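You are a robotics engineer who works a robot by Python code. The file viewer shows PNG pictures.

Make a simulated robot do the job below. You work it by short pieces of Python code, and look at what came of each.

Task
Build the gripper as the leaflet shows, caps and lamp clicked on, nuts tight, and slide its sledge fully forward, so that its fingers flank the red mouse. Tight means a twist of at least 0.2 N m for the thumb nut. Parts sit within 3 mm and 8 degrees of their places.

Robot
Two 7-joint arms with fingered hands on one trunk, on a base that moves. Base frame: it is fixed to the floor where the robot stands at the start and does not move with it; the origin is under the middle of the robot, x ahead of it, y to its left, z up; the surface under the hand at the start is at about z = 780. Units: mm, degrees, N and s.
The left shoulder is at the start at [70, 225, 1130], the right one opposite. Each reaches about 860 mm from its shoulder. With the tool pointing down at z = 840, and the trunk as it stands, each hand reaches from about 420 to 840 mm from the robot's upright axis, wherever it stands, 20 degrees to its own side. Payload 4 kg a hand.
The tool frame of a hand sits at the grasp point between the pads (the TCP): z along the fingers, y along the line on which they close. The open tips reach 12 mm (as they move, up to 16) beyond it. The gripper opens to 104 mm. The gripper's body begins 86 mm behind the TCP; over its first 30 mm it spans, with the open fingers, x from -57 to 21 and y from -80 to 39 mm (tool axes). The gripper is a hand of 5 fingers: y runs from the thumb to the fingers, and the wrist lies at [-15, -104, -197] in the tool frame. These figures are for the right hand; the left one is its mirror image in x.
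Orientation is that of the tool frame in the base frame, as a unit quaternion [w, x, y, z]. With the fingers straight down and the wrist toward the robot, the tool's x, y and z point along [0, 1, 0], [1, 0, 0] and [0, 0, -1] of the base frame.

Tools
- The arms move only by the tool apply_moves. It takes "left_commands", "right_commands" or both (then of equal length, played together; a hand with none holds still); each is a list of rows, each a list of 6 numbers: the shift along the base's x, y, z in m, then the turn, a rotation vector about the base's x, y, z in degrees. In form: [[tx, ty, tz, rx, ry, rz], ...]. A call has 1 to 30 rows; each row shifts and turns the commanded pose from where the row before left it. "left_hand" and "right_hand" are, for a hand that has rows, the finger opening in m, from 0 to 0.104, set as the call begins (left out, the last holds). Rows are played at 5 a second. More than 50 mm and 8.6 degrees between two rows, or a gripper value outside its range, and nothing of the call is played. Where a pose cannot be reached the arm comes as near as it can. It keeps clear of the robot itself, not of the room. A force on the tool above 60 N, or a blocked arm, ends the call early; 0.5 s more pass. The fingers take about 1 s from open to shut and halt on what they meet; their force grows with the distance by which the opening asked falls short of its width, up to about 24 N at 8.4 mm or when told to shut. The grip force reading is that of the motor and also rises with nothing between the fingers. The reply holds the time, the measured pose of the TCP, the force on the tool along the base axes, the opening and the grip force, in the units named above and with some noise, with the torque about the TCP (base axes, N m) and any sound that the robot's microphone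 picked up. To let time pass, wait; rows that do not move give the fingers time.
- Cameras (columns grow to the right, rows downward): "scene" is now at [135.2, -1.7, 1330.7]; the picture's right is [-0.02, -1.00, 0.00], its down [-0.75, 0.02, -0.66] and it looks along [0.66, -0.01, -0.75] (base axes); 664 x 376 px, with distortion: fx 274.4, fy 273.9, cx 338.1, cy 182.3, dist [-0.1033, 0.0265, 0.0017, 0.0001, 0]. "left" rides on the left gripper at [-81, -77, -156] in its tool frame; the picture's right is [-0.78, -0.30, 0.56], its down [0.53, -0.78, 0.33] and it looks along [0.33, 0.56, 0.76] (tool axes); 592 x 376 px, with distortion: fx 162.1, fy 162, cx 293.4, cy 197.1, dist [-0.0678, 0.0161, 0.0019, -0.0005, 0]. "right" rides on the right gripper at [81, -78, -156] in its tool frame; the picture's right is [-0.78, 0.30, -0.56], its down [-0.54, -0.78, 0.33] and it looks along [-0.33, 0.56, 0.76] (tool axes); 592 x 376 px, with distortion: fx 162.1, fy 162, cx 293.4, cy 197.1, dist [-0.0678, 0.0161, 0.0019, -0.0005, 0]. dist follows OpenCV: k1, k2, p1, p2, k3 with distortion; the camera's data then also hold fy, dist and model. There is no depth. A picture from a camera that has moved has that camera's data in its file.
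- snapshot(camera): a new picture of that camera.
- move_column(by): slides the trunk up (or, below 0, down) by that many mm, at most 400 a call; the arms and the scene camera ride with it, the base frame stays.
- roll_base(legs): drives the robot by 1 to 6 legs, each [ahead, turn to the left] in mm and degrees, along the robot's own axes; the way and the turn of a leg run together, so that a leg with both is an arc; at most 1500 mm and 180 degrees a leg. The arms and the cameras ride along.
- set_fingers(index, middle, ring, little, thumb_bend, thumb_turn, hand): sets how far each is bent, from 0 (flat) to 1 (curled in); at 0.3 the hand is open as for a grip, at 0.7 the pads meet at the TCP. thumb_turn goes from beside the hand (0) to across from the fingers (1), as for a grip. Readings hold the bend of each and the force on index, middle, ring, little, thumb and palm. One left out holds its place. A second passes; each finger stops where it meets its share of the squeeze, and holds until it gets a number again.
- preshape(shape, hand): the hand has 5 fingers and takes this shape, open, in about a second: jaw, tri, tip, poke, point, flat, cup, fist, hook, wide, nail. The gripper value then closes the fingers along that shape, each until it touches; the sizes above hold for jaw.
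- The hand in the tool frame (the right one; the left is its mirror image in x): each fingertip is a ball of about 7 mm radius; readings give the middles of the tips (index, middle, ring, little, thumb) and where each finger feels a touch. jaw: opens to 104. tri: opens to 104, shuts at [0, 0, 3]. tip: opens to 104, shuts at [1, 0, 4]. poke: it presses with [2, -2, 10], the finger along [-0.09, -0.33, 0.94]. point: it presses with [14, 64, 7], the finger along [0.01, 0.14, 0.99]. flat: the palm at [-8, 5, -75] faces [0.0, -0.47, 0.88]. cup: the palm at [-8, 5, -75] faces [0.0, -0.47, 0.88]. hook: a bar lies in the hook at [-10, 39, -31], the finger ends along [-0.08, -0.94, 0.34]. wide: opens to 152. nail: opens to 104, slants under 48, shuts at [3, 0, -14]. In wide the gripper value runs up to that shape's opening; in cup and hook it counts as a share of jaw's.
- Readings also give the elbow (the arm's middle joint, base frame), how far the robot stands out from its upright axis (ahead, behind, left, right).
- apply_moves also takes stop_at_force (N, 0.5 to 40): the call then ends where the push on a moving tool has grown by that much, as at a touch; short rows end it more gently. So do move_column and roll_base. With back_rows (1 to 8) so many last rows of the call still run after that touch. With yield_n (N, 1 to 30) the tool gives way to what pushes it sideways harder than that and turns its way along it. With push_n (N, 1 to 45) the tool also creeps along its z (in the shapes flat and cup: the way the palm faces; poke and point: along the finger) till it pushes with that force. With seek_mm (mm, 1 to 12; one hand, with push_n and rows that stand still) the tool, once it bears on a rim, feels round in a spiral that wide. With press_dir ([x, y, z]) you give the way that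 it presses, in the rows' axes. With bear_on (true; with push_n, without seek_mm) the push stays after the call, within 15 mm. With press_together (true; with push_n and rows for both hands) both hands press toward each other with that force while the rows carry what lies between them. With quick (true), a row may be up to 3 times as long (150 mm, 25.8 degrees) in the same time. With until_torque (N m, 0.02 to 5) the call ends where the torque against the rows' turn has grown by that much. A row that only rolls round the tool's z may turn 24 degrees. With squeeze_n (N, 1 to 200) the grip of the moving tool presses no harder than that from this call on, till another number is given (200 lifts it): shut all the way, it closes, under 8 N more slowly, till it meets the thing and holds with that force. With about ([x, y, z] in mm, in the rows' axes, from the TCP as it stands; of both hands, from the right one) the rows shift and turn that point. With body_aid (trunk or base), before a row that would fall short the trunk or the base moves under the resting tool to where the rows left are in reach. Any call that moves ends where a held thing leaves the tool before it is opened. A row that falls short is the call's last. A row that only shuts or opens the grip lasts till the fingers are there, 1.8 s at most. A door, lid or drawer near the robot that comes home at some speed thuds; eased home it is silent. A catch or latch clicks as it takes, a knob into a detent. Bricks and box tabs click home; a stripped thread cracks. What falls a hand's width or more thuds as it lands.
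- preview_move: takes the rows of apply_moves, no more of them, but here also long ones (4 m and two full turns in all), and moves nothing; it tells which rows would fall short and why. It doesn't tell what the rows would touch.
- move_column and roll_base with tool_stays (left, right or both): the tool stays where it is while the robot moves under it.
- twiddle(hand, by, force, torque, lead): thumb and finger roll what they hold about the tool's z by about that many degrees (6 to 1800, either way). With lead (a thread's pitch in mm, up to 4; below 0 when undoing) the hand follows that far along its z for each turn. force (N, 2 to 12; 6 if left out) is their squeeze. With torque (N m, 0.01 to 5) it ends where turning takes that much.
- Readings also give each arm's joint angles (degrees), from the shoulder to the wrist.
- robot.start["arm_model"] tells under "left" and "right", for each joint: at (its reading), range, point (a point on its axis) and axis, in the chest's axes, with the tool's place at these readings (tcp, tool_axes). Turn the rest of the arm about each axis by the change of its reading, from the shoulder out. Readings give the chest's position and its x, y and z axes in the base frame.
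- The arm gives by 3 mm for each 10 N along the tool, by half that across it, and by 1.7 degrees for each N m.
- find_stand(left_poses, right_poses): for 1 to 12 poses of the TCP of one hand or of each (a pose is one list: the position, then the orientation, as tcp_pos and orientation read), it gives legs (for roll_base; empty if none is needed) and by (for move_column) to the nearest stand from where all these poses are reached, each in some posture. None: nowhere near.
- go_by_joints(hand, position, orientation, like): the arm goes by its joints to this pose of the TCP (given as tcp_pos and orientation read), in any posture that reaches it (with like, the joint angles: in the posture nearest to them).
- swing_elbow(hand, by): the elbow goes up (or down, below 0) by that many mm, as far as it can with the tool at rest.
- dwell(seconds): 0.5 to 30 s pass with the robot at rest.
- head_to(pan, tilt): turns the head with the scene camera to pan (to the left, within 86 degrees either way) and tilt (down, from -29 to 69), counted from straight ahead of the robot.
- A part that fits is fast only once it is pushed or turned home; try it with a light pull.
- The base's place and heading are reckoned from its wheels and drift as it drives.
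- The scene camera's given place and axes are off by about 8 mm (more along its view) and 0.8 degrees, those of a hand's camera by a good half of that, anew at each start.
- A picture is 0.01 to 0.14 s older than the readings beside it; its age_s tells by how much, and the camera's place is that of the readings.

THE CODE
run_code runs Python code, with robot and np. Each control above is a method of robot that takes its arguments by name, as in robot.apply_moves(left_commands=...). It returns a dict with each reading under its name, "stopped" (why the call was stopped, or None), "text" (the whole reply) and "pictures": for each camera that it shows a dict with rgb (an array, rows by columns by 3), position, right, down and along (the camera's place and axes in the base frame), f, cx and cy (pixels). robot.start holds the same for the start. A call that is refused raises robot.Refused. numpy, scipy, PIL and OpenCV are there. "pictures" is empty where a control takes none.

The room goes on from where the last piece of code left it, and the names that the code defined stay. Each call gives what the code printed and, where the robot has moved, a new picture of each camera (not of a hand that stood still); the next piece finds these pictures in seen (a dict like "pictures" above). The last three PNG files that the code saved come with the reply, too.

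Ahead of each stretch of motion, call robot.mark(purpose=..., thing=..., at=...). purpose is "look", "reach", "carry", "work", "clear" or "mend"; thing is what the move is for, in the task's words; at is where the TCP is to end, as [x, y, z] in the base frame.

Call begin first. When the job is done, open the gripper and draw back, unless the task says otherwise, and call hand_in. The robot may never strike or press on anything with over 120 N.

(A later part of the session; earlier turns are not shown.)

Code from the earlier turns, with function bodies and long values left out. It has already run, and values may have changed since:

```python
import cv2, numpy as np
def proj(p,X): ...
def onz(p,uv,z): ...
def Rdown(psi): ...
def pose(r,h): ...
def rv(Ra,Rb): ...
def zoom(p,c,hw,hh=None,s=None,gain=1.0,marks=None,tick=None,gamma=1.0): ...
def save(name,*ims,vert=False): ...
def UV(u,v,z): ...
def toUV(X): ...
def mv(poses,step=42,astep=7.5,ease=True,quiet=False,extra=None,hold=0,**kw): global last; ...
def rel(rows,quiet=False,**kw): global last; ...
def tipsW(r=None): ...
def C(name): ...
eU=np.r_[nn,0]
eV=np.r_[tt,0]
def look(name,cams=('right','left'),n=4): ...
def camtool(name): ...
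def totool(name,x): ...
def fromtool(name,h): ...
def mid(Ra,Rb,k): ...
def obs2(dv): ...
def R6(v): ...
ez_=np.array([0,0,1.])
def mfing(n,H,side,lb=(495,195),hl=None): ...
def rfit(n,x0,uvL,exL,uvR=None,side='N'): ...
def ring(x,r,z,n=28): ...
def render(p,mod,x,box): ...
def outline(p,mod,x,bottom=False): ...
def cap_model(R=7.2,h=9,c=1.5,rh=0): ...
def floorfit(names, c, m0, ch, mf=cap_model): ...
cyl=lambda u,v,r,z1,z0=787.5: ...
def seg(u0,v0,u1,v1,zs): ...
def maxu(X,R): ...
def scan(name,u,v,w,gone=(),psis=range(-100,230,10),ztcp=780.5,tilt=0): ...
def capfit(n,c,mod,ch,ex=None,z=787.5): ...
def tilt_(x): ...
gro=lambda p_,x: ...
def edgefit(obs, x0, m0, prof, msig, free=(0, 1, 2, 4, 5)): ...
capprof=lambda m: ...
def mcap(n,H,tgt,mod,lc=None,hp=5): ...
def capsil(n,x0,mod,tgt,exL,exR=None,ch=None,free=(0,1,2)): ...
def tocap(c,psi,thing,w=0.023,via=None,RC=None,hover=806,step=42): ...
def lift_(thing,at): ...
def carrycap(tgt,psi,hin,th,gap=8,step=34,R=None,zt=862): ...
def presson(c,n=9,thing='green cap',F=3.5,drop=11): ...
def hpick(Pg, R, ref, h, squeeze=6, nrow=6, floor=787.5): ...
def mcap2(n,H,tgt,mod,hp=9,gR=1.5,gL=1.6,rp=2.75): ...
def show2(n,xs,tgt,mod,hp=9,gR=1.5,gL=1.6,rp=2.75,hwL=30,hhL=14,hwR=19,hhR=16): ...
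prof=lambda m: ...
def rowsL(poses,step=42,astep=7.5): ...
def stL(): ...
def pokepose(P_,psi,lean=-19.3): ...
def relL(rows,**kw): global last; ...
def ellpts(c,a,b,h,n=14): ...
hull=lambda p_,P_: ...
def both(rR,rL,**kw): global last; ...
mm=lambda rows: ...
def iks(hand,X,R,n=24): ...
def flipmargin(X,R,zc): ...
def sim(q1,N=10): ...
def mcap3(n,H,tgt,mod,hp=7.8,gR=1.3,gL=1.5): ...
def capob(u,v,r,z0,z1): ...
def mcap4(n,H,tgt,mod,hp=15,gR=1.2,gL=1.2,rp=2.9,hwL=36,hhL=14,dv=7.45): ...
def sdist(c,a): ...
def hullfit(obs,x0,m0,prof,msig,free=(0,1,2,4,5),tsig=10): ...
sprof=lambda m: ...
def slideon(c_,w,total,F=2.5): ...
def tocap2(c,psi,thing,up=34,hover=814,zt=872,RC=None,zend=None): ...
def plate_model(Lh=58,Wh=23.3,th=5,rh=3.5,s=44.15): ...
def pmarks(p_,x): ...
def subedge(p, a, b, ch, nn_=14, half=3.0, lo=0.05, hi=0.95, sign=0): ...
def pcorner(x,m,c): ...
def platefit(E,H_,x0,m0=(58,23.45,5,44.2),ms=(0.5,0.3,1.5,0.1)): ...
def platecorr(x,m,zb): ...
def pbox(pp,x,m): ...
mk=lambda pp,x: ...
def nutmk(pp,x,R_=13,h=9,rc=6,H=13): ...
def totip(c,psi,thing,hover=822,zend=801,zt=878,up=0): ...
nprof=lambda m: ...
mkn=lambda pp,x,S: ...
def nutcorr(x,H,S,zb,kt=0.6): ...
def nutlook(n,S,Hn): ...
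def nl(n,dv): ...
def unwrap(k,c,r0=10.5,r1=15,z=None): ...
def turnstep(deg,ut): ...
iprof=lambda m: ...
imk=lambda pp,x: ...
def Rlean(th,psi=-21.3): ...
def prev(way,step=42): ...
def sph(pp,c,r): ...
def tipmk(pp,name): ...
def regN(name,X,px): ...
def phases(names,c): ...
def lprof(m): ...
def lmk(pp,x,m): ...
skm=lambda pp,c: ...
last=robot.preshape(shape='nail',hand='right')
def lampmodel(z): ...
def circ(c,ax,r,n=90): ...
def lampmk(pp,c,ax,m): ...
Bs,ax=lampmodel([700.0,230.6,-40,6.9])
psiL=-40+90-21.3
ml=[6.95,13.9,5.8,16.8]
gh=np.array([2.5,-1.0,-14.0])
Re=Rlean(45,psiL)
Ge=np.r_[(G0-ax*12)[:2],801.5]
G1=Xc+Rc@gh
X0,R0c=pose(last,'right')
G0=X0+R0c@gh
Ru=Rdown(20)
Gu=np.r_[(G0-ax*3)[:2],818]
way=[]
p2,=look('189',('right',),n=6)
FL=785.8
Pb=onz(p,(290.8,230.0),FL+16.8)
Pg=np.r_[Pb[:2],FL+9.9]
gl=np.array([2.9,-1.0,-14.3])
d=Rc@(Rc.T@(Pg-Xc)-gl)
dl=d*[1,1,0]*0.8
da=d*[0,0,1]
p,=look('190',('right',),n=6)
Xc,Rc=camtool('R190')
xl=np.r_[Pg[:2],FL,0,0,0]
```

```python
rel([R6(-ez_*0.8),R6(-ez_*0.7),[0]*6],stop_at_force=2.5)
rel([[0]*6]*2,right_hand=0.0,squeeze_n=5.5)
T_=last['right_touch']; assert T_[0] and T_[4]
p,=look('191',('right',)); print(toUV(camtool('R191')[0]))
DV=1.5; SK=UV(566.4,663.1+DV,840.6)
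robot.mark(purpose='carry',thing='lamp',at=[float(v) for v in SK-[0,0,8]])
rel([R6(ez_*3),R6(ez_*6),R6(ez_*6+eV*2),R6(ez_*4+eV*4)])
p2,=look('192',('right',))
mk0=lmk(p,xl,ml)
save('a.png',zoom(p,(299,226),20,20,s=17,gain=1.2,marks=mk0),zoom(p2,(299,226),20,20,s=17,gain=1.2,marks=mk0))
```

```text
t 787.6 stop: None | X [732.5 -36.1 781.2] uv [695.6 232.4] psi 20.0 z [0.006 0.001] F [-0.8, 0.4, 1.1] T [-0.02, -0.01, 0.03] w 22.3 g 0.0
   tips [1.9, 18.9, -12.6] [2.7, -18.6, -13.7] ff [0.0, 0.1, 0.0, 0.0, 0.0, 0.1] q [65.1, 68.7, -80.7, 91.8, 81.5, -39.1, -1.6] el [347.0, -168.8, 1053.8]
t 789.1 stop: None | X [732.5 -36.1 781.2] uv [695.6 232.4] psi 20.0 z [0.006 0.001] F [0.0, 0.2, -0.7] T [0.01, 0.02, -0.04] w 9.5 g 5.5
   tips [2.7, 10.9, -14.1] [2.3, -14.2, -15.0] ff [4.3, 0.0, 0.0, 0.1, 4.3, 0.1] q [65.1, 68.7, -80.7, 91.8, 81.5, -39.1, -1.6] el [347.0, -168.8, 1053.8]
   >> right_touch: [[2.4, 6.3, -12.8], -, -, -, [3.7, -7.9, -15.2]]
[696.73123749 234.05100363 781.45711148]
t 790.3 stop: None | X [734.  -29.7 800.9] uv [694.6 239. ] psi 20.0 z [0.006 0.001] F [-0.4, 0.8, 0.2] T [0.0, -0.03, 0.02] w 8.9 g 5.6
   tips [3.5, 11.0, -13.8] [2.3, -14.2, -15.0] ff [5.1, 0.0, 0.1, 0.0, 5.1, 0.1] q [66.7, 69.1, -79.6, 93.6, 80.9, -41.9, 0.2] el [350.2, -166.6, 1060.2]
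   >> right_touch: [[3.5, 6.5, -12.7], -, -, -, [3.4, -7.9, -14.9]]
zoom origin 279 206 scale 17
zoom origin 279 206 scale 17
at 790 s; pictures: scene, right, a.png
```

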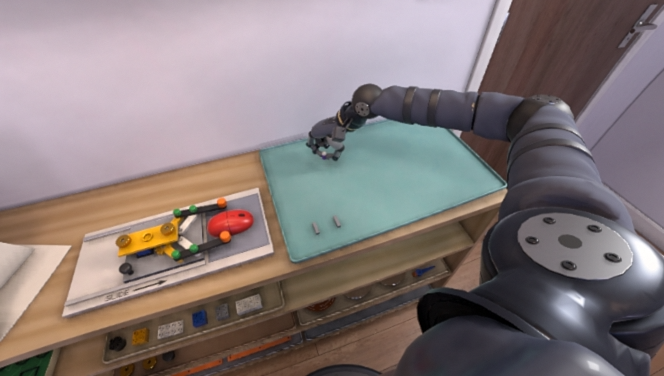

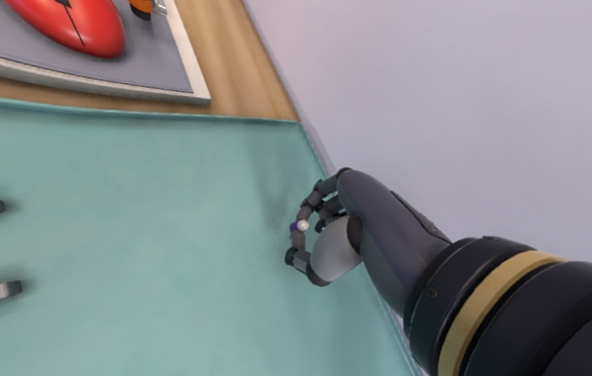

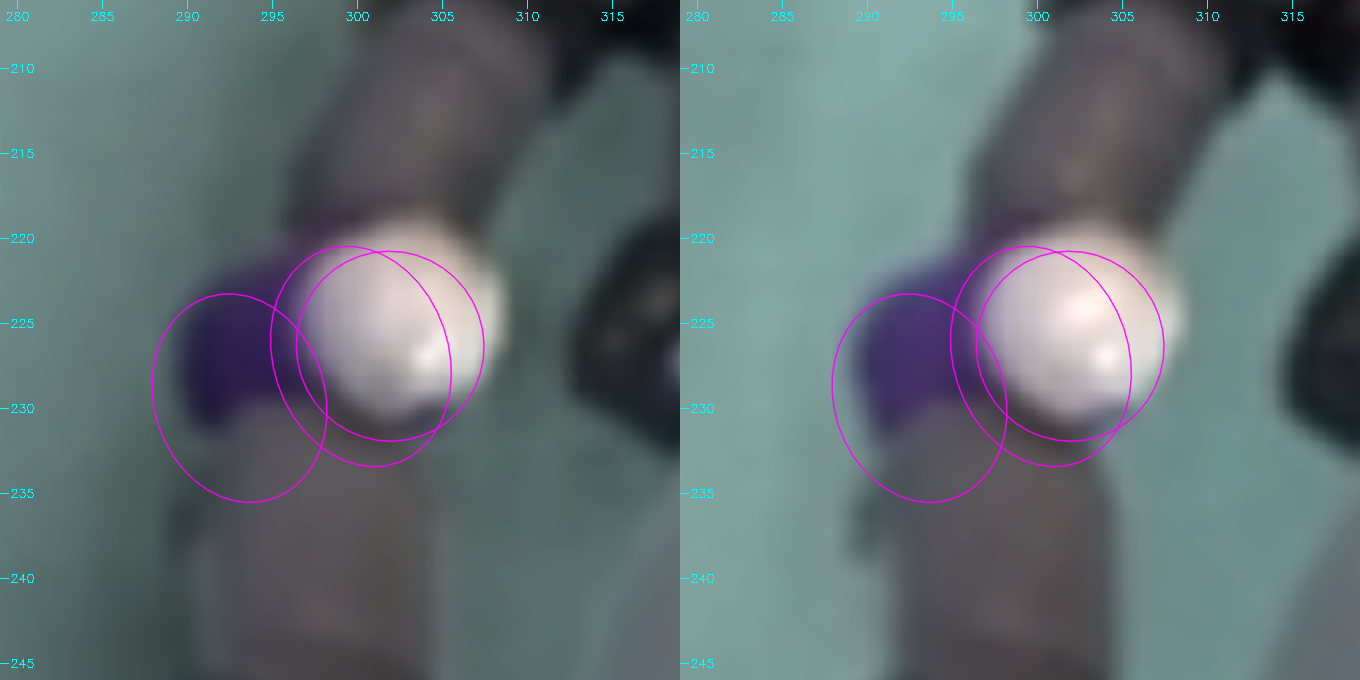

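```python
hl=np.array([3.2,-1.0,-4.6]); Rn=Rdown(17); Xn=SK+[0,0,8]-Rn@hl
X0,R0c=pose(last,'right'); u=(Xn-X0)*[1,1,0]; L_=np.linalg.norm(u); u/=L_
mv([(np.r_[X0[:2],818]+u*50,R0c),(np.r_[X0[:2],842]+u*125,R0c)],step=34,ease=False)
p3,=look('193',('right',),n=2)
def bulb(pp):
    im=pp['rgb'][214:238,292:314].astype(float); m=np.clip((np.minimum(im[...,0],im[...,2])-120)/40,0,1)*(im[...,0]>im[...,1]-4); yy,xx=np.mgrid[214:238,292:314]; return np.array([(m*xx).sum(),(m*yy).sum()])/m.sum()
print(bulb(C('R191')),bulb(p2),bulb(p3))
if not last['stopped'] and np.linalg.norm(bulb(p3)-bulb(p2))<0.8:
    X1=pose(last,'right')[0]
    way=[(np.r_[X1[:2],864]+u*60,mid(R0c,Rn,0.3)),(np.r_[Xn[:2],876]-u*130,mid(R0c,Rn,0.85)),(np.r_[Xn[:2],875]-u*40,Rn),(Xn+[0,0,19]-u*7,Rn),(Xn+[0,0,7]-u*0.5,Rn),(Xn,Rn)]
    mv(way,step=34)
    p,q=nl('194',DV)
    x0=fromtool('R194',(hl,Rdown(0).T)); print(toUV(x0[:3]),bulb(p))
    save('a.png',zoom(p,(294,229),24,24,s=15,gain=1.2,marks=lmk(p,x0,ml)+skm(p,SK)),zoom(p,(294,229),24,24,s=15,gain=1.2))
    lc=proj(q,x0[:3]+[0,0,4])
    save('b.png',zoom(q,lc,44,30,s=9,gain=1.2,marks=lmk(q,x0,ml)+skm(q,SK)),zoom(q,lc,44,30,s=9,gain=1.2))
else: save('a.png',zoom(p2,(299,226),20,20,s=17,gain=1.2,marks=mk0),zoom(p3,(299,226),20,20,s=17,gain=1.2,marks=mk0))
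```

```text
t 791.6 stop: None | X [744.   94.1 842.4] uv [659.  357.9] psi 20.0 z [ 0.003 -0.002] F [-0.3, 0.1, -0.1] T [0.03, 0.0, -0.02] w 8.9 g 5.1
   tips [3.5, 11.0, -13.8] [2.3, -14.2, -15.0] ff [5.0, 0.0, 0.1, 0.0, 5.1, 0.0] q [72.5, 59.0, -80.3, 104.6, 64.5, -52.8, 26.2] el [401.7, -142.7, 1055.8]
   >> right_touch: [[3.4, 5.3, -12.4], -, -, -, [2.7, -7.8, -14.7]]
[303.55224544 224.46153846] [302.57122093 224.64680233] [303.11055528 224.74437219]
t 794.3 stop: None | X [772.2 411.9 842.2] uv [569.8 664.3] psi 17.2 z [-0.003  0.002] F [-0.1, -0.5, 0.5] T [0.0, 0.0, -0.01] w 8.5 g 5.3
   tips [3.5, 11.0, -13.8] [2.3, -14.2, -15.0] ff [5.0, 0.1, 0.0, 0.0, 5.0, 0.0] q [76.7, 10.7, -85.4, 87.6, 45.8, -70.7, 59.5] el [559.9, 78.9, 1036.5]
   >> right_touch: [[2.8, 5.9, -13.1], -, -, -, [2.5, -8.8, -14.7]]
reg L194 n 45 inl 39 med 0.14 d [-0.05  0.99 -0.25 -0.06 -0.04  0.08]
reg R194 n 6 inl 6 med 0.09 d [-0.56  0.37 -0.35  0.01  0.03  0.05]
   err [0.18 0.07 0.08 0.04 0.1  0.22]
   knobfoot score 0.97 du 0.33 dv 1.31
cam tool [569.05 664.32 841.39] sledge [0.33090443 1.30666378]
[566.29091166 666.18399618 846.00336022] [311.71604938 218.15555556]
zoom origin 270 205 scale 15
zoom origin 270 205 scale 15
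zoom origin 491 76 scale 9
zoom origin 491 76 scale 9
at 794 s; pictures: scene, right, a.png, b.png
```

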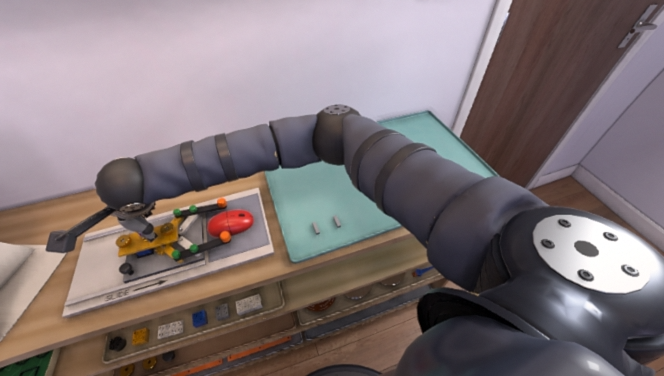

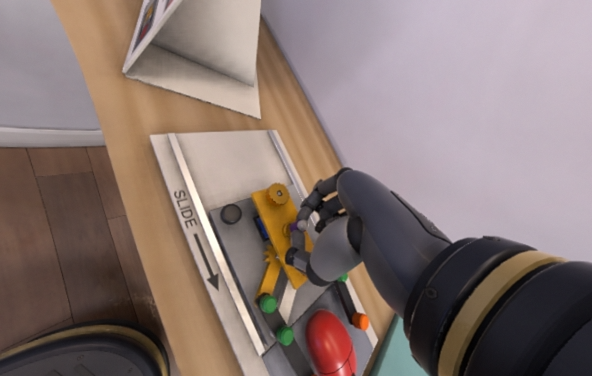

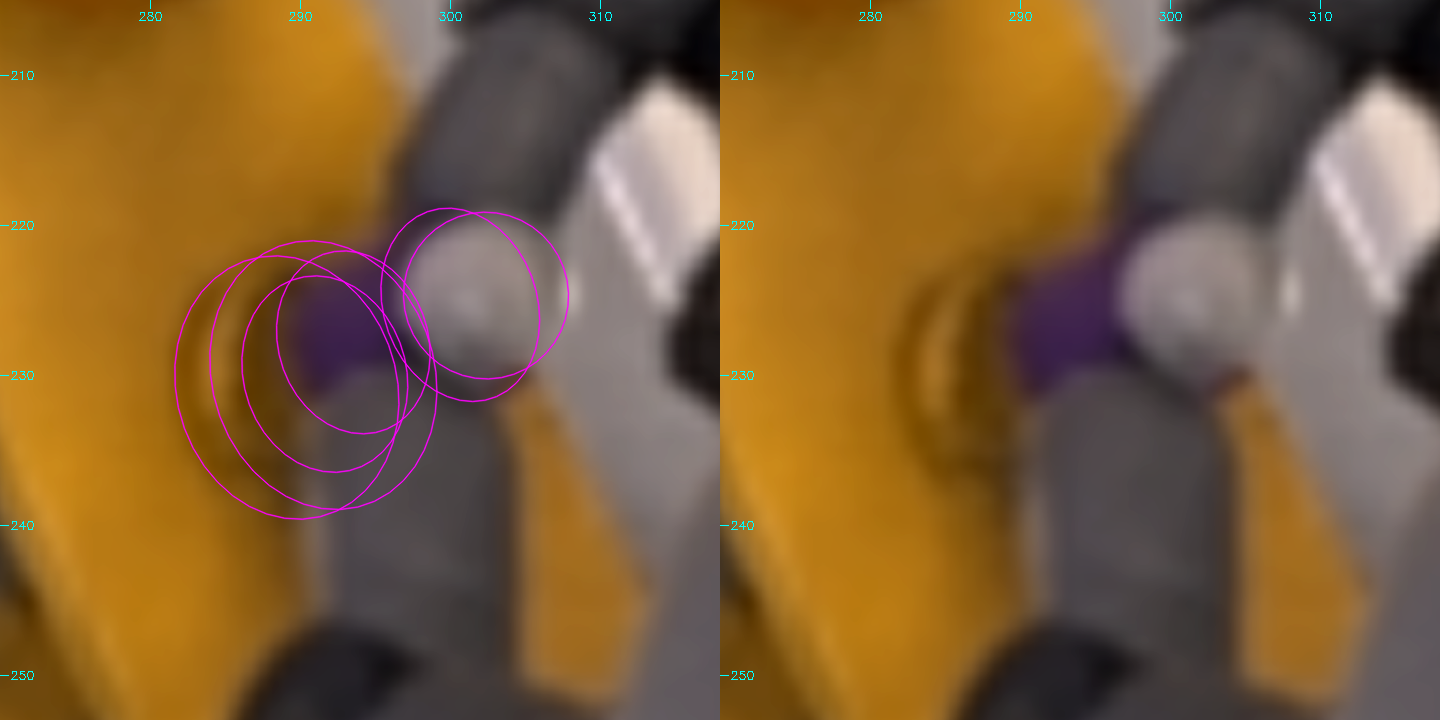

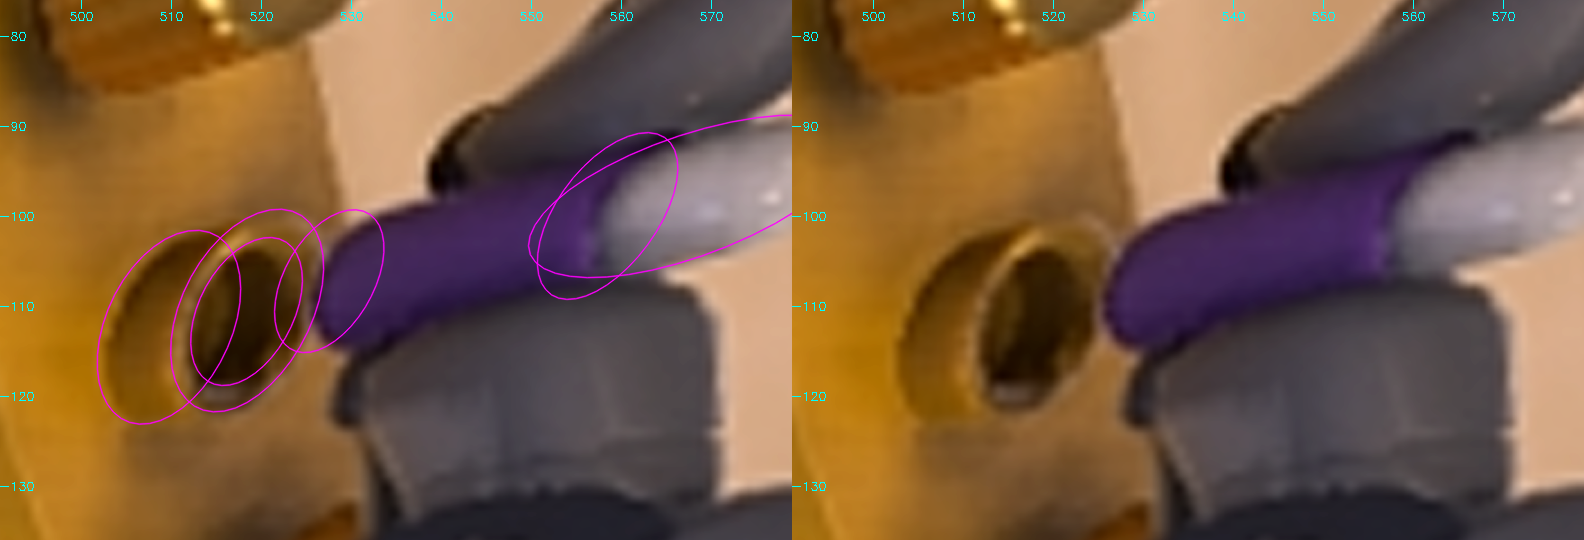

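```python
lprof2=lambda m:[(m[0],0),(m[0],-m[1])]
x0t=np.r_[x0[:3]+[0,0,15.5],0,0,0]
obs=[('L194',1,[(529,102.5),(526.5,106.5),(525.5,111),(527,114),(530,115)]),
     ('L194',0,[(555.7,104),(556.3,99.5),(559,94.8),(563.5,91)]),
     ('L194','h',[(536,99),(545,96.4),(555,93.3),(535,113.4)]),
     ('R194',1,[(289.2,227),(289.9,230.2),(291.3,223.4)]),
     ('R194','h',[(295,221.3)]),('R194','c',(300.9,225.3))]
xe,me3,bt=hullfit(obs,x0t,[6.95,13.9],lprof2,np.array([.15,.3]),tsig=4)
sobs=[('L194',0,[(510.3,114),(512,108),(516,102.5),(521,99.8),(526,102.5),(526.7,107),(514,121.6),(511,119.5)]),
      ('L194',1,[(502.7,115),(504.5,109),(508,104),(513,101.7),(504,121.5)]),
      ('R194',1,[(281.8,229.5),(283,225),(283.3,234.5)]),('R194',0,[(284,229),(285.3,224.5),(285.3,234)])]
xs_,ms_,_=hullfit(sobs,np.r_[SK,0,0,0],[10.3,5.3],lambda m:[(m[0],0),(m[0],-m[1])],np.array([.3,.4]),free=(0,1,2))
xb_=np.r_[bt,xe[3:]]
save('a.png',zoom(p,(294,229),20,20,s=16,gain=1.3,marks=lmk(p,xb_,ml)+skm(p,xs_[:3])),zoom(q,(535,105),40,28,s=11,gain=1.2,marks=lmk(q,xb_,ml)+skm(q,xs_[:3])))
Hl=totool('R194',xb_); print(Hl[0])
```

```text
top [565.31 666.44 862.36] bottom [565.35 665.47 848.69] tilt [-0.2  4.1] m [ 6.73 13.71] se [0.4  0.51 0.49 2.03 1.53 0.15 0.28] rms 0.80
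top [566.09 664.51 840.77] bottom [566.09 664.51 835.75] tilt [0. 0.] m [10.17  5.02] se [0.22 0.27 0.18 0.12 0.16] rms 0.48
zoom origin 274 209 scale 16
zoom origin 495 77 scale 11
[ 3.24040149 -2.18731791 -7.28232108]
at 794 s; pictures: a.png
```

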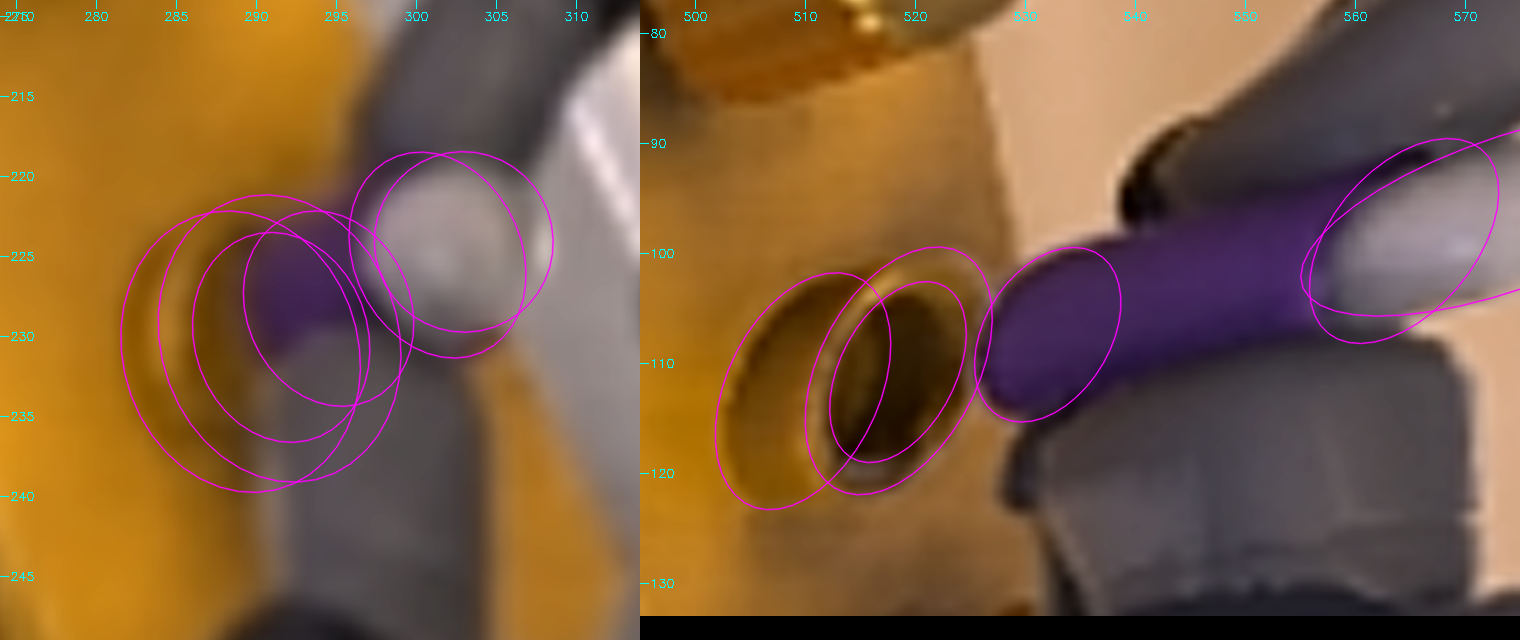

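```python
SK=np.r_[xs_[:3]]; ml=[6.8,13.8,5.8,16.8]
d,w=nutcorr(xb_,0,SK,843.6,kt=0.6); print(d@eU,d@eV,d[2],w)
rel([[*(d*[a,a,b]),*(w*a)] for a,b in ((0.35,0.25),(0.35,0.3),(0.2,0.28),(0.1,0.17))]+[[0]*6],stop_at_force=2.0)
p,q=nl('195',DV)
x0=fromtool('R195',Hl); print(toUV(x0[:3]),tilt_(x0))
save('a.png',zoom(p,(294,229),20,20,s=16,gain=1.3,marks=lmk(p,x0,ml)+skm(p,SK)),zoom(p,(294,229),20,20,s=16,gain=1.3))
save('b.png',zoom(q,(530,107),34,24,s=11,gain=1.2,marks=lmk(q,x0,ml)+skm(q,SK)),zoom(q,(530,107),34,24,s=11,gain=1.2))
```

```text
0.7316445765267986 -0.6774912470747428 -5.1405526887839414 [ 2.30765568 -0.80226001  0.        ]
t 795.5 stop: None | X [772.7 410.2 837.8] uv [570.9 662.9] psi 16.8 z [0.008 0.044] F [-0.3, 0.0, 0.5] T [0.0, 0.02, 0.02] w 8.5 g 5.6
   tips [3.5, 11.0, -13.8] [2.3, -14.2, -15.0] ff [5.0, 0.0, 0.0, 0.0, 5.0, 0.0] q [75.3, 12.0, -84.9, 88.7, 44.3, -68.6, 60.8] el [558.1, 70.9, 1028.3]
   >> right_touch: [[2.9, 6.4, -13.4], -, -, -, [3.0, -7.0, -15.2]]
reg L195 n 45 inl 40 med 0.13 d [-0.02  1.11 -0.22 -0.07 -0.04  0.08]
reg R195 n 6 inl 6 med 0.09 d [ 0.47 -0.36 -0.55 -0.02 -0.01  0.04]
   err [0.18 0.05 0.06 0.06 0.11 0.39]
   knobfoot score 0.97 du 0.28 dv 1.29
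cam tool [570.   663.53 837.31] sledge [0.28295327 1.29141978]
[566.33867188 664.40831492 844.67544988] [0.2 1.7]
zoom origin 274 209 scale 16
zoom origin 274 209 scale 16
zoom origin 496 83 scale 11
zoom origin 496 83 scale 11
at 796 s; pictures: scene, right, a.png, b.png
```

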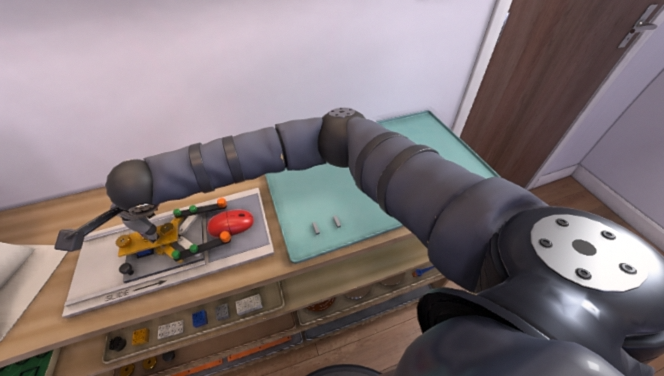

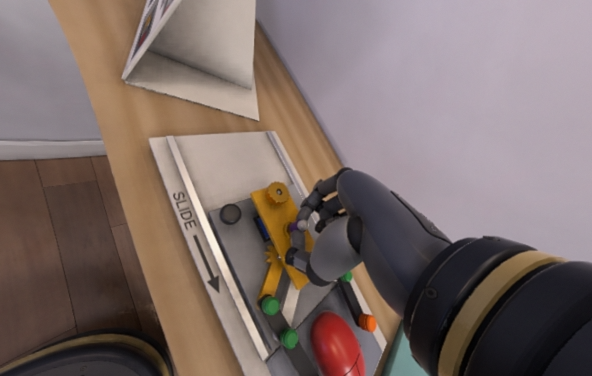

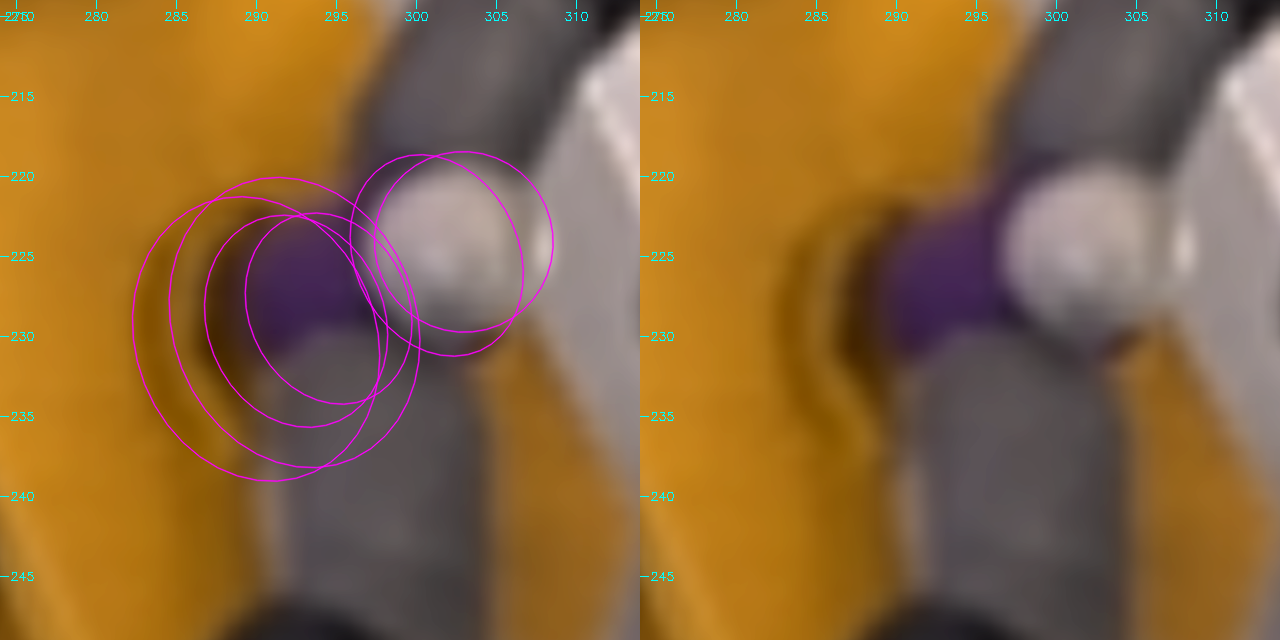

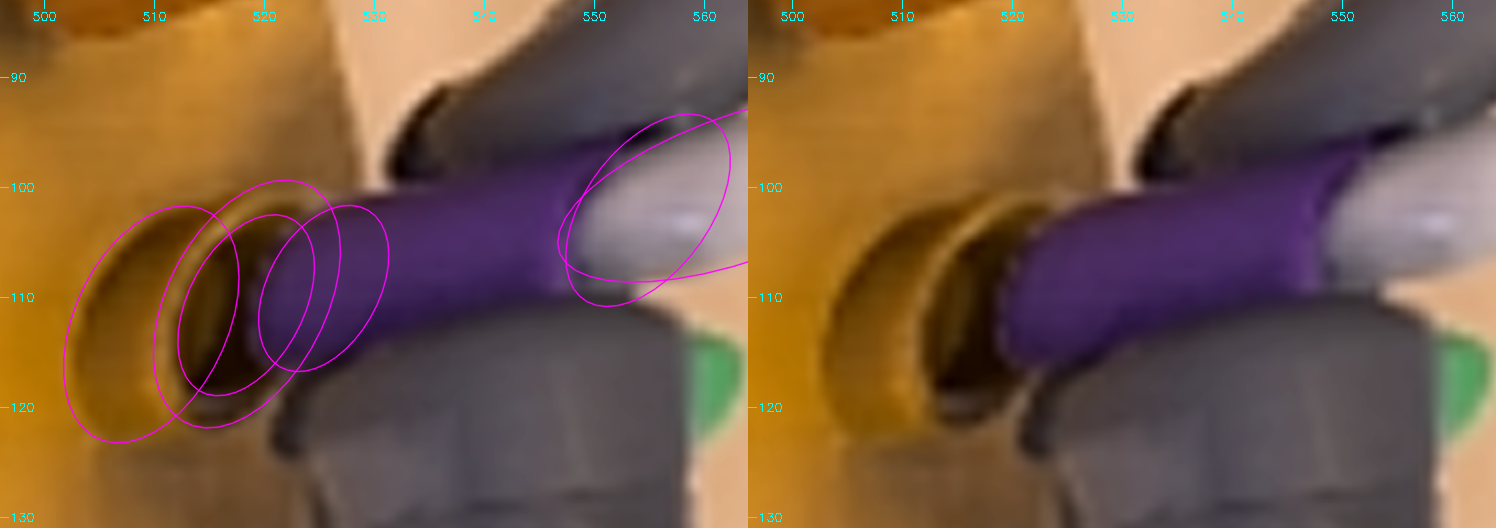

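```python
robot.mark(purpose='work',thing='lamp',at=[float(v) for v in pose(last,'right')[0]-[0,0,8]])
Xa=pose(last,'right')[0].copy()
rel([R6(-1.2*ez_)]*9,stop_at_force=3.0); print(pose(last,'right')[0]-Xa)
p,q=nl('196',DV)
x0=fromtool('R196',Hl); print(toUV(x0[:3]),tilt_(x0))
xseat=np.r_[SK[:2],835.4,0,0,0]
save('a.png',zoom(p,(296,229),20,20,s=16,gain=1.3,marks=lmk(p,x0,ml)+skm(p,SK)),zoom(p,(296,229),20,20,s=16,gain=1.3))
save('b.png',zoom(q,(530,107),34,24,s=11,gain=1.2,marks=lmk(q,x0,ml)+skm(q,SK)),zoom(q,(530,107),34,24,s=11,gain=1.2,marks=lmk(q,xseat,ml)[1:]))
```

```text
t 797.7 stop: stopped in row 8 (right hand): the force on the tool changed by as much as was asked; the commanded pose now lies on the row's line, as far along as the tool got | X [773.5 411.  833.6] uv [571.4 663.9] psi 16.8 z [0.008 0.044] F [1.0, 0.0, 1.6] T [-0.03, 0.05, -0.01] w 6.1 g 2.6
   tips [4.5, 9.4, -14.0] [2.7, -13.0, -15.1] ff [0.1, 0.1, 0.0, 0.0, 0.1, 0.0] q [74.7, 12.0, -85.1, 88.3, 43.7, -68.2, 60.7] el [557.4, 70.2, 1025.4]
   >> stopped in row 8 (right hand): the force on the tool changed by as much as was asked; the commanded pose now lies on the row's line, as far along as the tool got
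[ 0.8  0.8 -4.2]
reg L196 n 45 inl 39 med 0.15 d [-0.17  1.12 -0.2  -0.07 -0.05  0.09]
reg R196 n 6 inl 6 med 0.08 d [ 0.33  0.96 -0.63  0.03 -0.01  0.04]
   err [0.13 0.09 0.06 0.06 0.07 0.41]
   knobfoot score 0.97 du 0.37 dv 1.41
cam tool [570.66 663.13 832.21] sledge [0.36549256 1.40723192]
[566.99153951 663.98048572 839.57351237] [0.1 1.6]
zoom origin 276 209 scale 16
zoom origin 276 209 scale 16
zoom origin 496 83 scale 11
zoom origin 496 83 scale 11
at 798 s; pictures: scene, right, a.png, b.png
```

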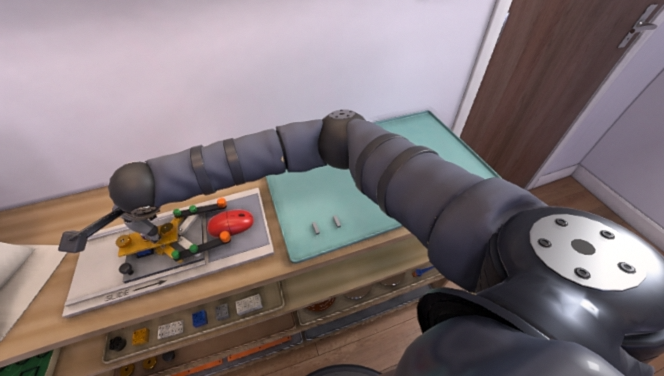

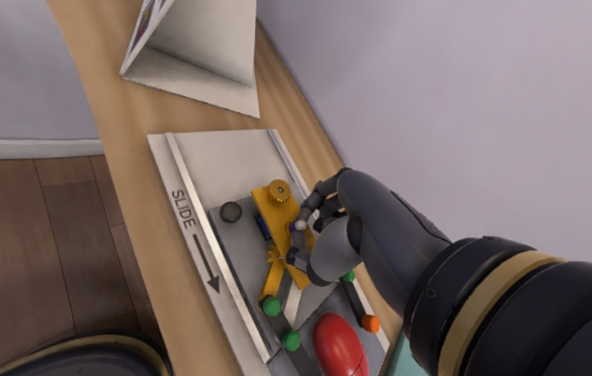

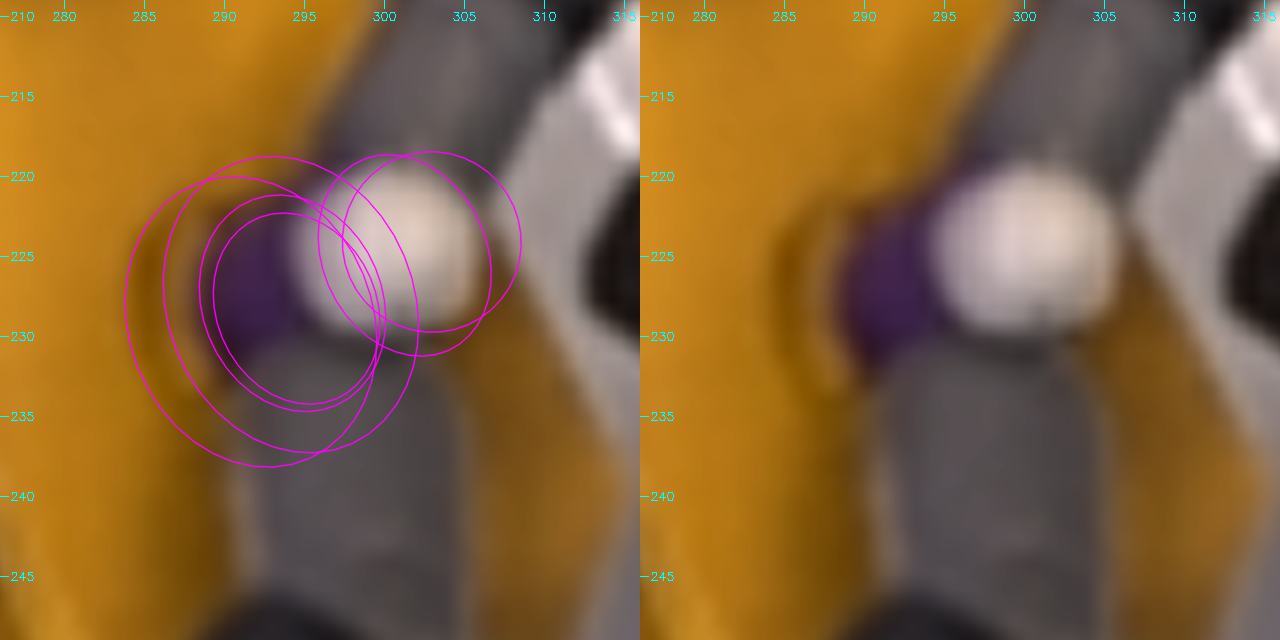

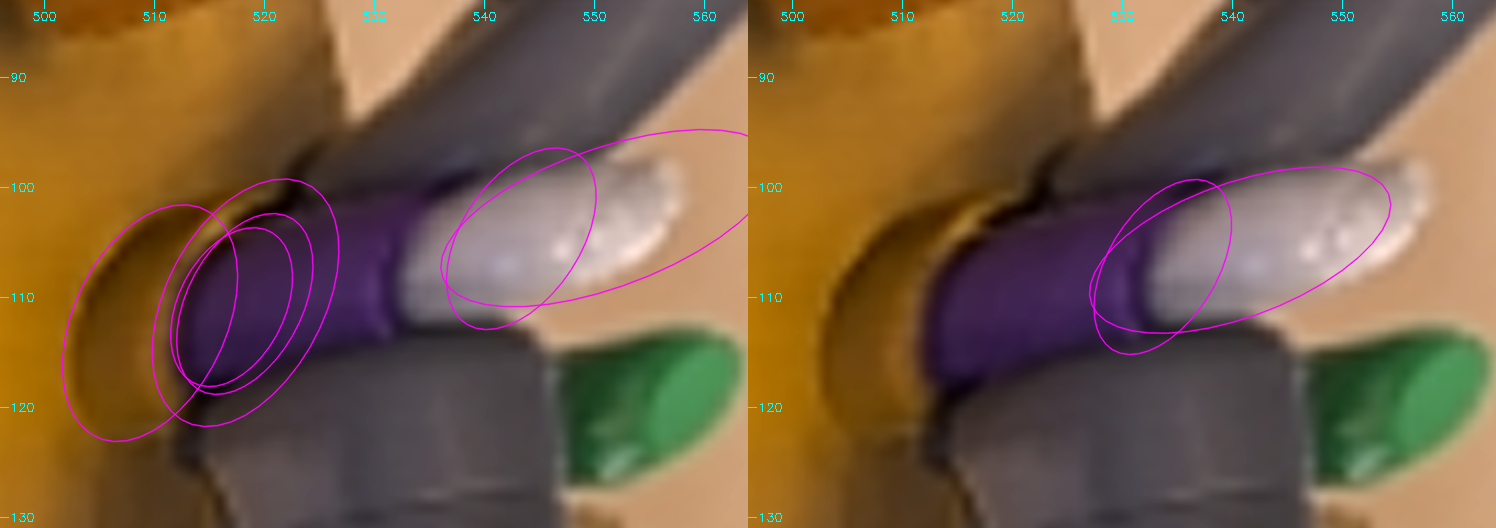

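```python
Xc,Rc=camtool('R196'); Rn=Rdown(16.8); Xt=np.r_[SK[:2],856.0]-Rn@np.array([3.3,-1.7,0]); d=Xt-Xc; w=rv(Rc,Rn); print(d@eU,d@eV,d[2],w)
robot.mark(purpose='reach',thing='lamp',at=[float(v) for v in pose(last,'right')[0]+d-[0,0,5]])
rel([[0]*6,[0]*6]+[[*(d*[a*0.8,a*0.8,b]),*(w*a)] for a,b in ((0,0.12),(0.1,0.25),(0.35,0.3),(0.35,0.22),(0.2,0.11))],right_hand=0.018,squeeze_n=200)
rel([[0]*6]*2,right_hand=0.0)
p,q=nl('197',DV); Xc,Rc=camtool('R197'); print('lamp axis in tool',Rc.T@(np.r_[SK[:2],859.4]-Xc))
xpr=np.r_[SK[:2],836.8,0,0,0]
save('a.png',zoom(p,(296,229),22,22,s=15,gain=1.3,marks=lmk(p,xpr,ml)+skm(p,SK)+tipmk(p,'R197')),zoom(p,(296,229),22,22,s=15,gain=1.3))
save('b.png',zoom(q,(545,100),44,30,s=9,gain=1.2,marks=lmk(q,xpr,ml)[1:]+skm(q,SK)),zoom(q,(545,100),44,30,s=9,gain=1.2))
```

```text
-1.1900768954242373 -0.1616465005871313 23.785675807183452 [-2.57941046  0.49723326 -0.24898954]
t 800.4 stop: None | X [773.4 409.7 856.1] uv [571.7 662.7] psi 17.0 z [0.002 0.003] F [-0.7, 0.2, 0.1] T [0.01, 0.05, -0.03] w 18.0 g 0.0
   tips [2.7, 17.7, -12.9] [2.9, -16.8, -15.0] ff [0.0, 0.0, 0.0, 0.0, 0.0, 0.0] q [77.3, 10.8, -84.1, 88.2, 46.2, -72.3, 59.3] el [563.2, 76.2, 1039.4]
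t 802.1 stop: None | X [773.3 409.8 855.9] uv [571.6 662.7] psi 17.0 z [0.002 0.003] F [0.0, -0.4, 0.4] T [-0.05, -0.01, 0.02] w 0.0 g 24.0
   tips [5.4, 3.9, -14.3] [1.9, -5.6, -14.4] ff [0.0, 0.1, 0.1, 0.0, 0.0, 0.1] q [77.3, 10.8, -84.1, 88.2, 46.2, -72.2, 59.3] el [563.7, 78.3, 1037.4]
reg L197 n 45 inl 38 med 0.13 d [ 0.02  1.06 -0.23 -0.07 -0.03  0.07]
reg R197 n 6 inl 6 med 0.13 d [-1.03 -0.33 -0.49 -0.02  0.05  0.05]
   err [0.17 0.09 0.08 0.07 0.21 0.27]
   knobfoot score 0.98 du 0.12 dv 1.59
cam tool [569.97 663.44 853.88] sledge [0.12333783 1.58737068]
lamp axis in tool [ 3.27908642 -2.37365222 -5.50681522]
zoom origin 274 207 scale 15
zoom origin 274 207 scale 15
zoom origin 501 70 scale 9
zoom origin 501 70 scale 9
at 802 s; pictures: scene, right, a.png, b.png
```

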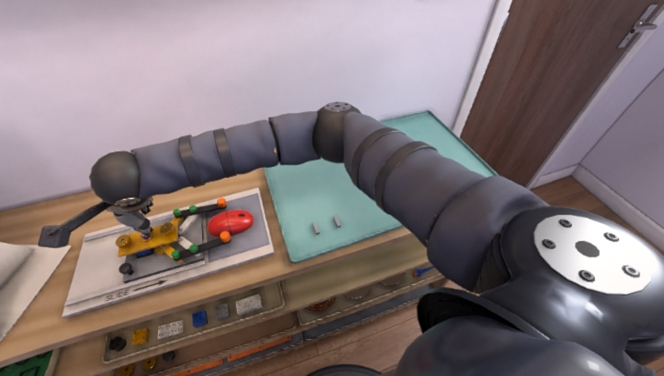

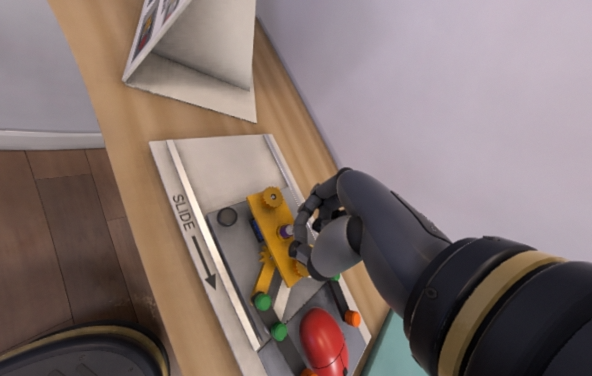

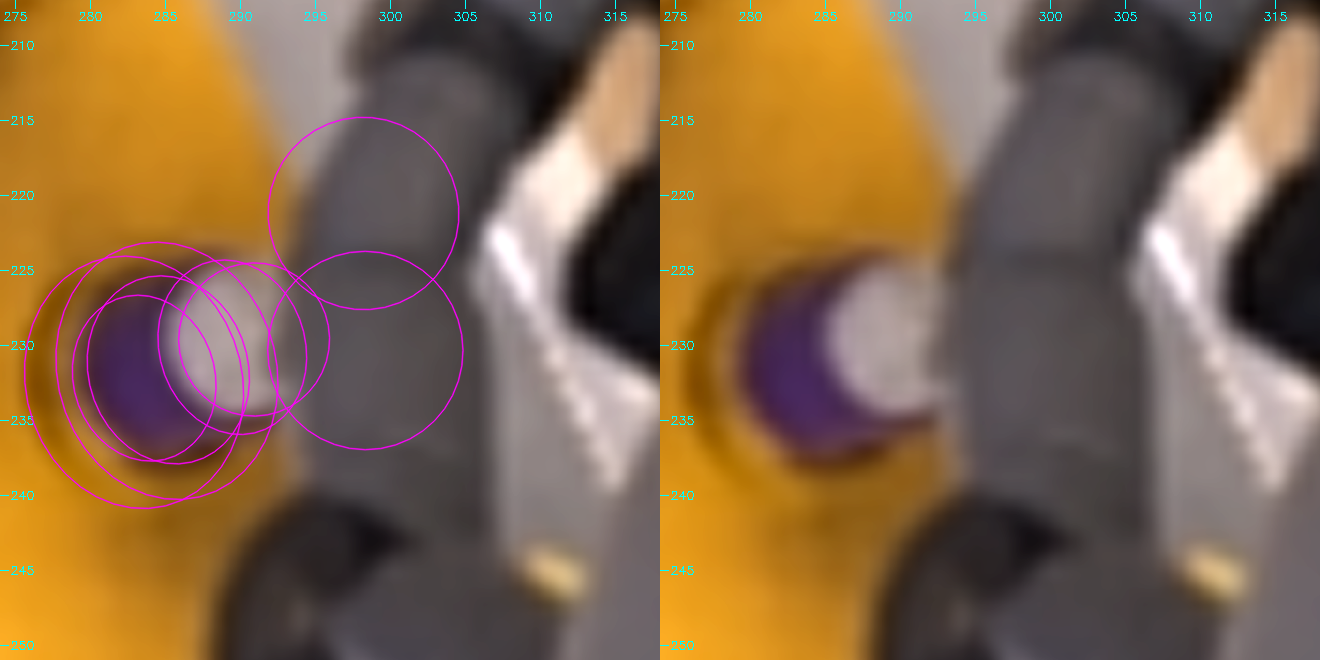

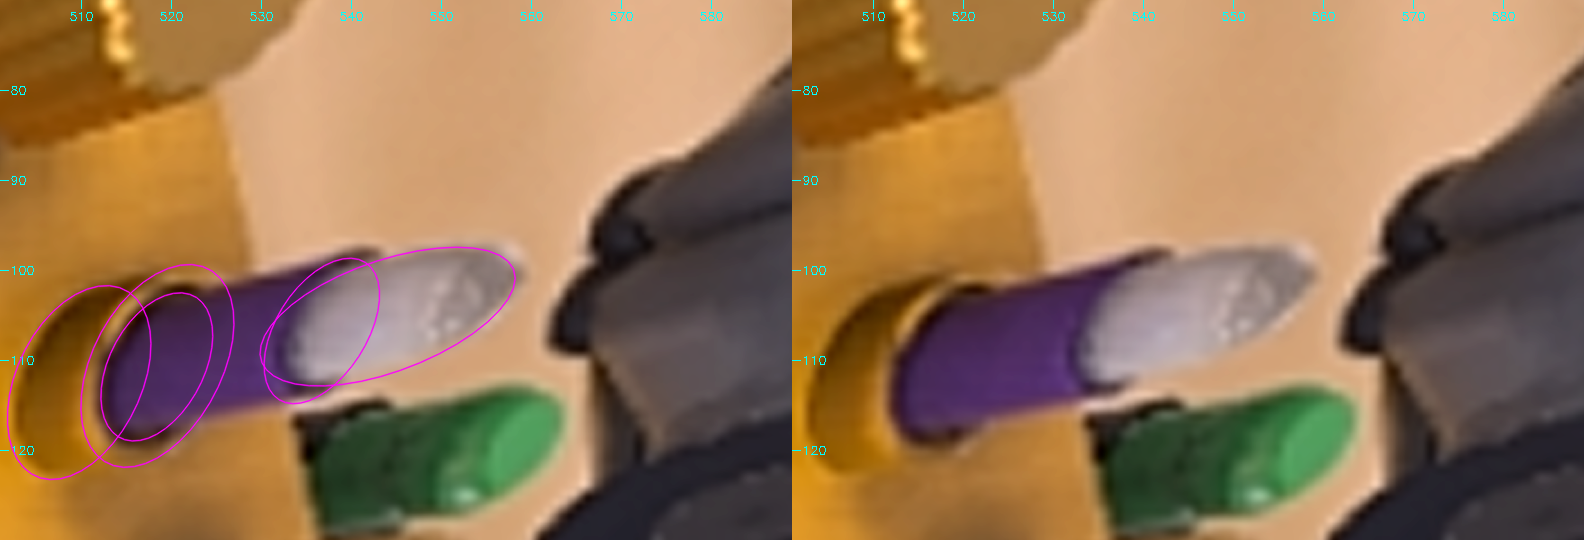

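```python
robot.mark(purpose='work',thing='lamp',at=[float(v) for v in pose(last,'right')[0]-[0,0,7]])
Xa=pose(last,'right')[0].copy()
rel([R6(-1.5*ez_+Rc[:,1]*-0.3)]+[R6(-1.5*ez_)]*2+[R6(-1.0*ez_)]*9,stop_at_force=11); print(pose(last,'right')[0]-Xa)
p,q=nl('198',DV)
save('b.png',zoom(q,(538,104),36,24,s=11,gain=1.2,marks=lmk(q,xseat,ml)[1:]+skm(q,SK)),zoom(q,(538,104),36,24,s=11,gain=1.2))
```

```text
t 805.4 stop: stopped in row 12 (right hand): the force on the tool changed by as much as was asked; the commanded pose now lies on the row's line, as far along as the tool got | X [771.8 410.4 849.4] uv [570.  662.7] psi 17.0 z [0.004 0.002] F [0.3, -0.4, 3.2] T [0.01, 0.04, -0.01] w 0.0 g 23.9
   tips [3.8, 3.5, -13.6] [1.7, -6.5, -16.0] ff [0.0, 0.0, 0.0, 0.1, 0.0, 0.1] q [76.5, 10.7, -84.2, 87.9, 45.3, -71.8, 59.3] el [559.1, 79.1, 1034.1]
   >> heard: snap
   >> stopped in row 12 (right hand): the force on the tool changed by as much as was asked; the commanded pose now lies on the row's line, as far along as the tool got
[-1.5  0.6 -6.5]
reg L198 n 45 inl 39 med 0.17 d [-0.04  1.02 -0.21 -0.07 -0.04  0.08]
reg R198 n 6 inl 6 med 0.07 d [ 0.12  0.11 -0.59  0.   -0.    0.02]
   err [0.09 0.06 0.02 0.05 0.11 0.29]
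   knobfoot score 0.97 du 0.29 dv 1.42
cam tool [570.1  663.84 848.48] sledge [0.28650965 1.42230399]
zoom origin 502 80 scale 11
zoom origin 502 80 scale 11
at 805 s; pictures: scene, right, b.png
```

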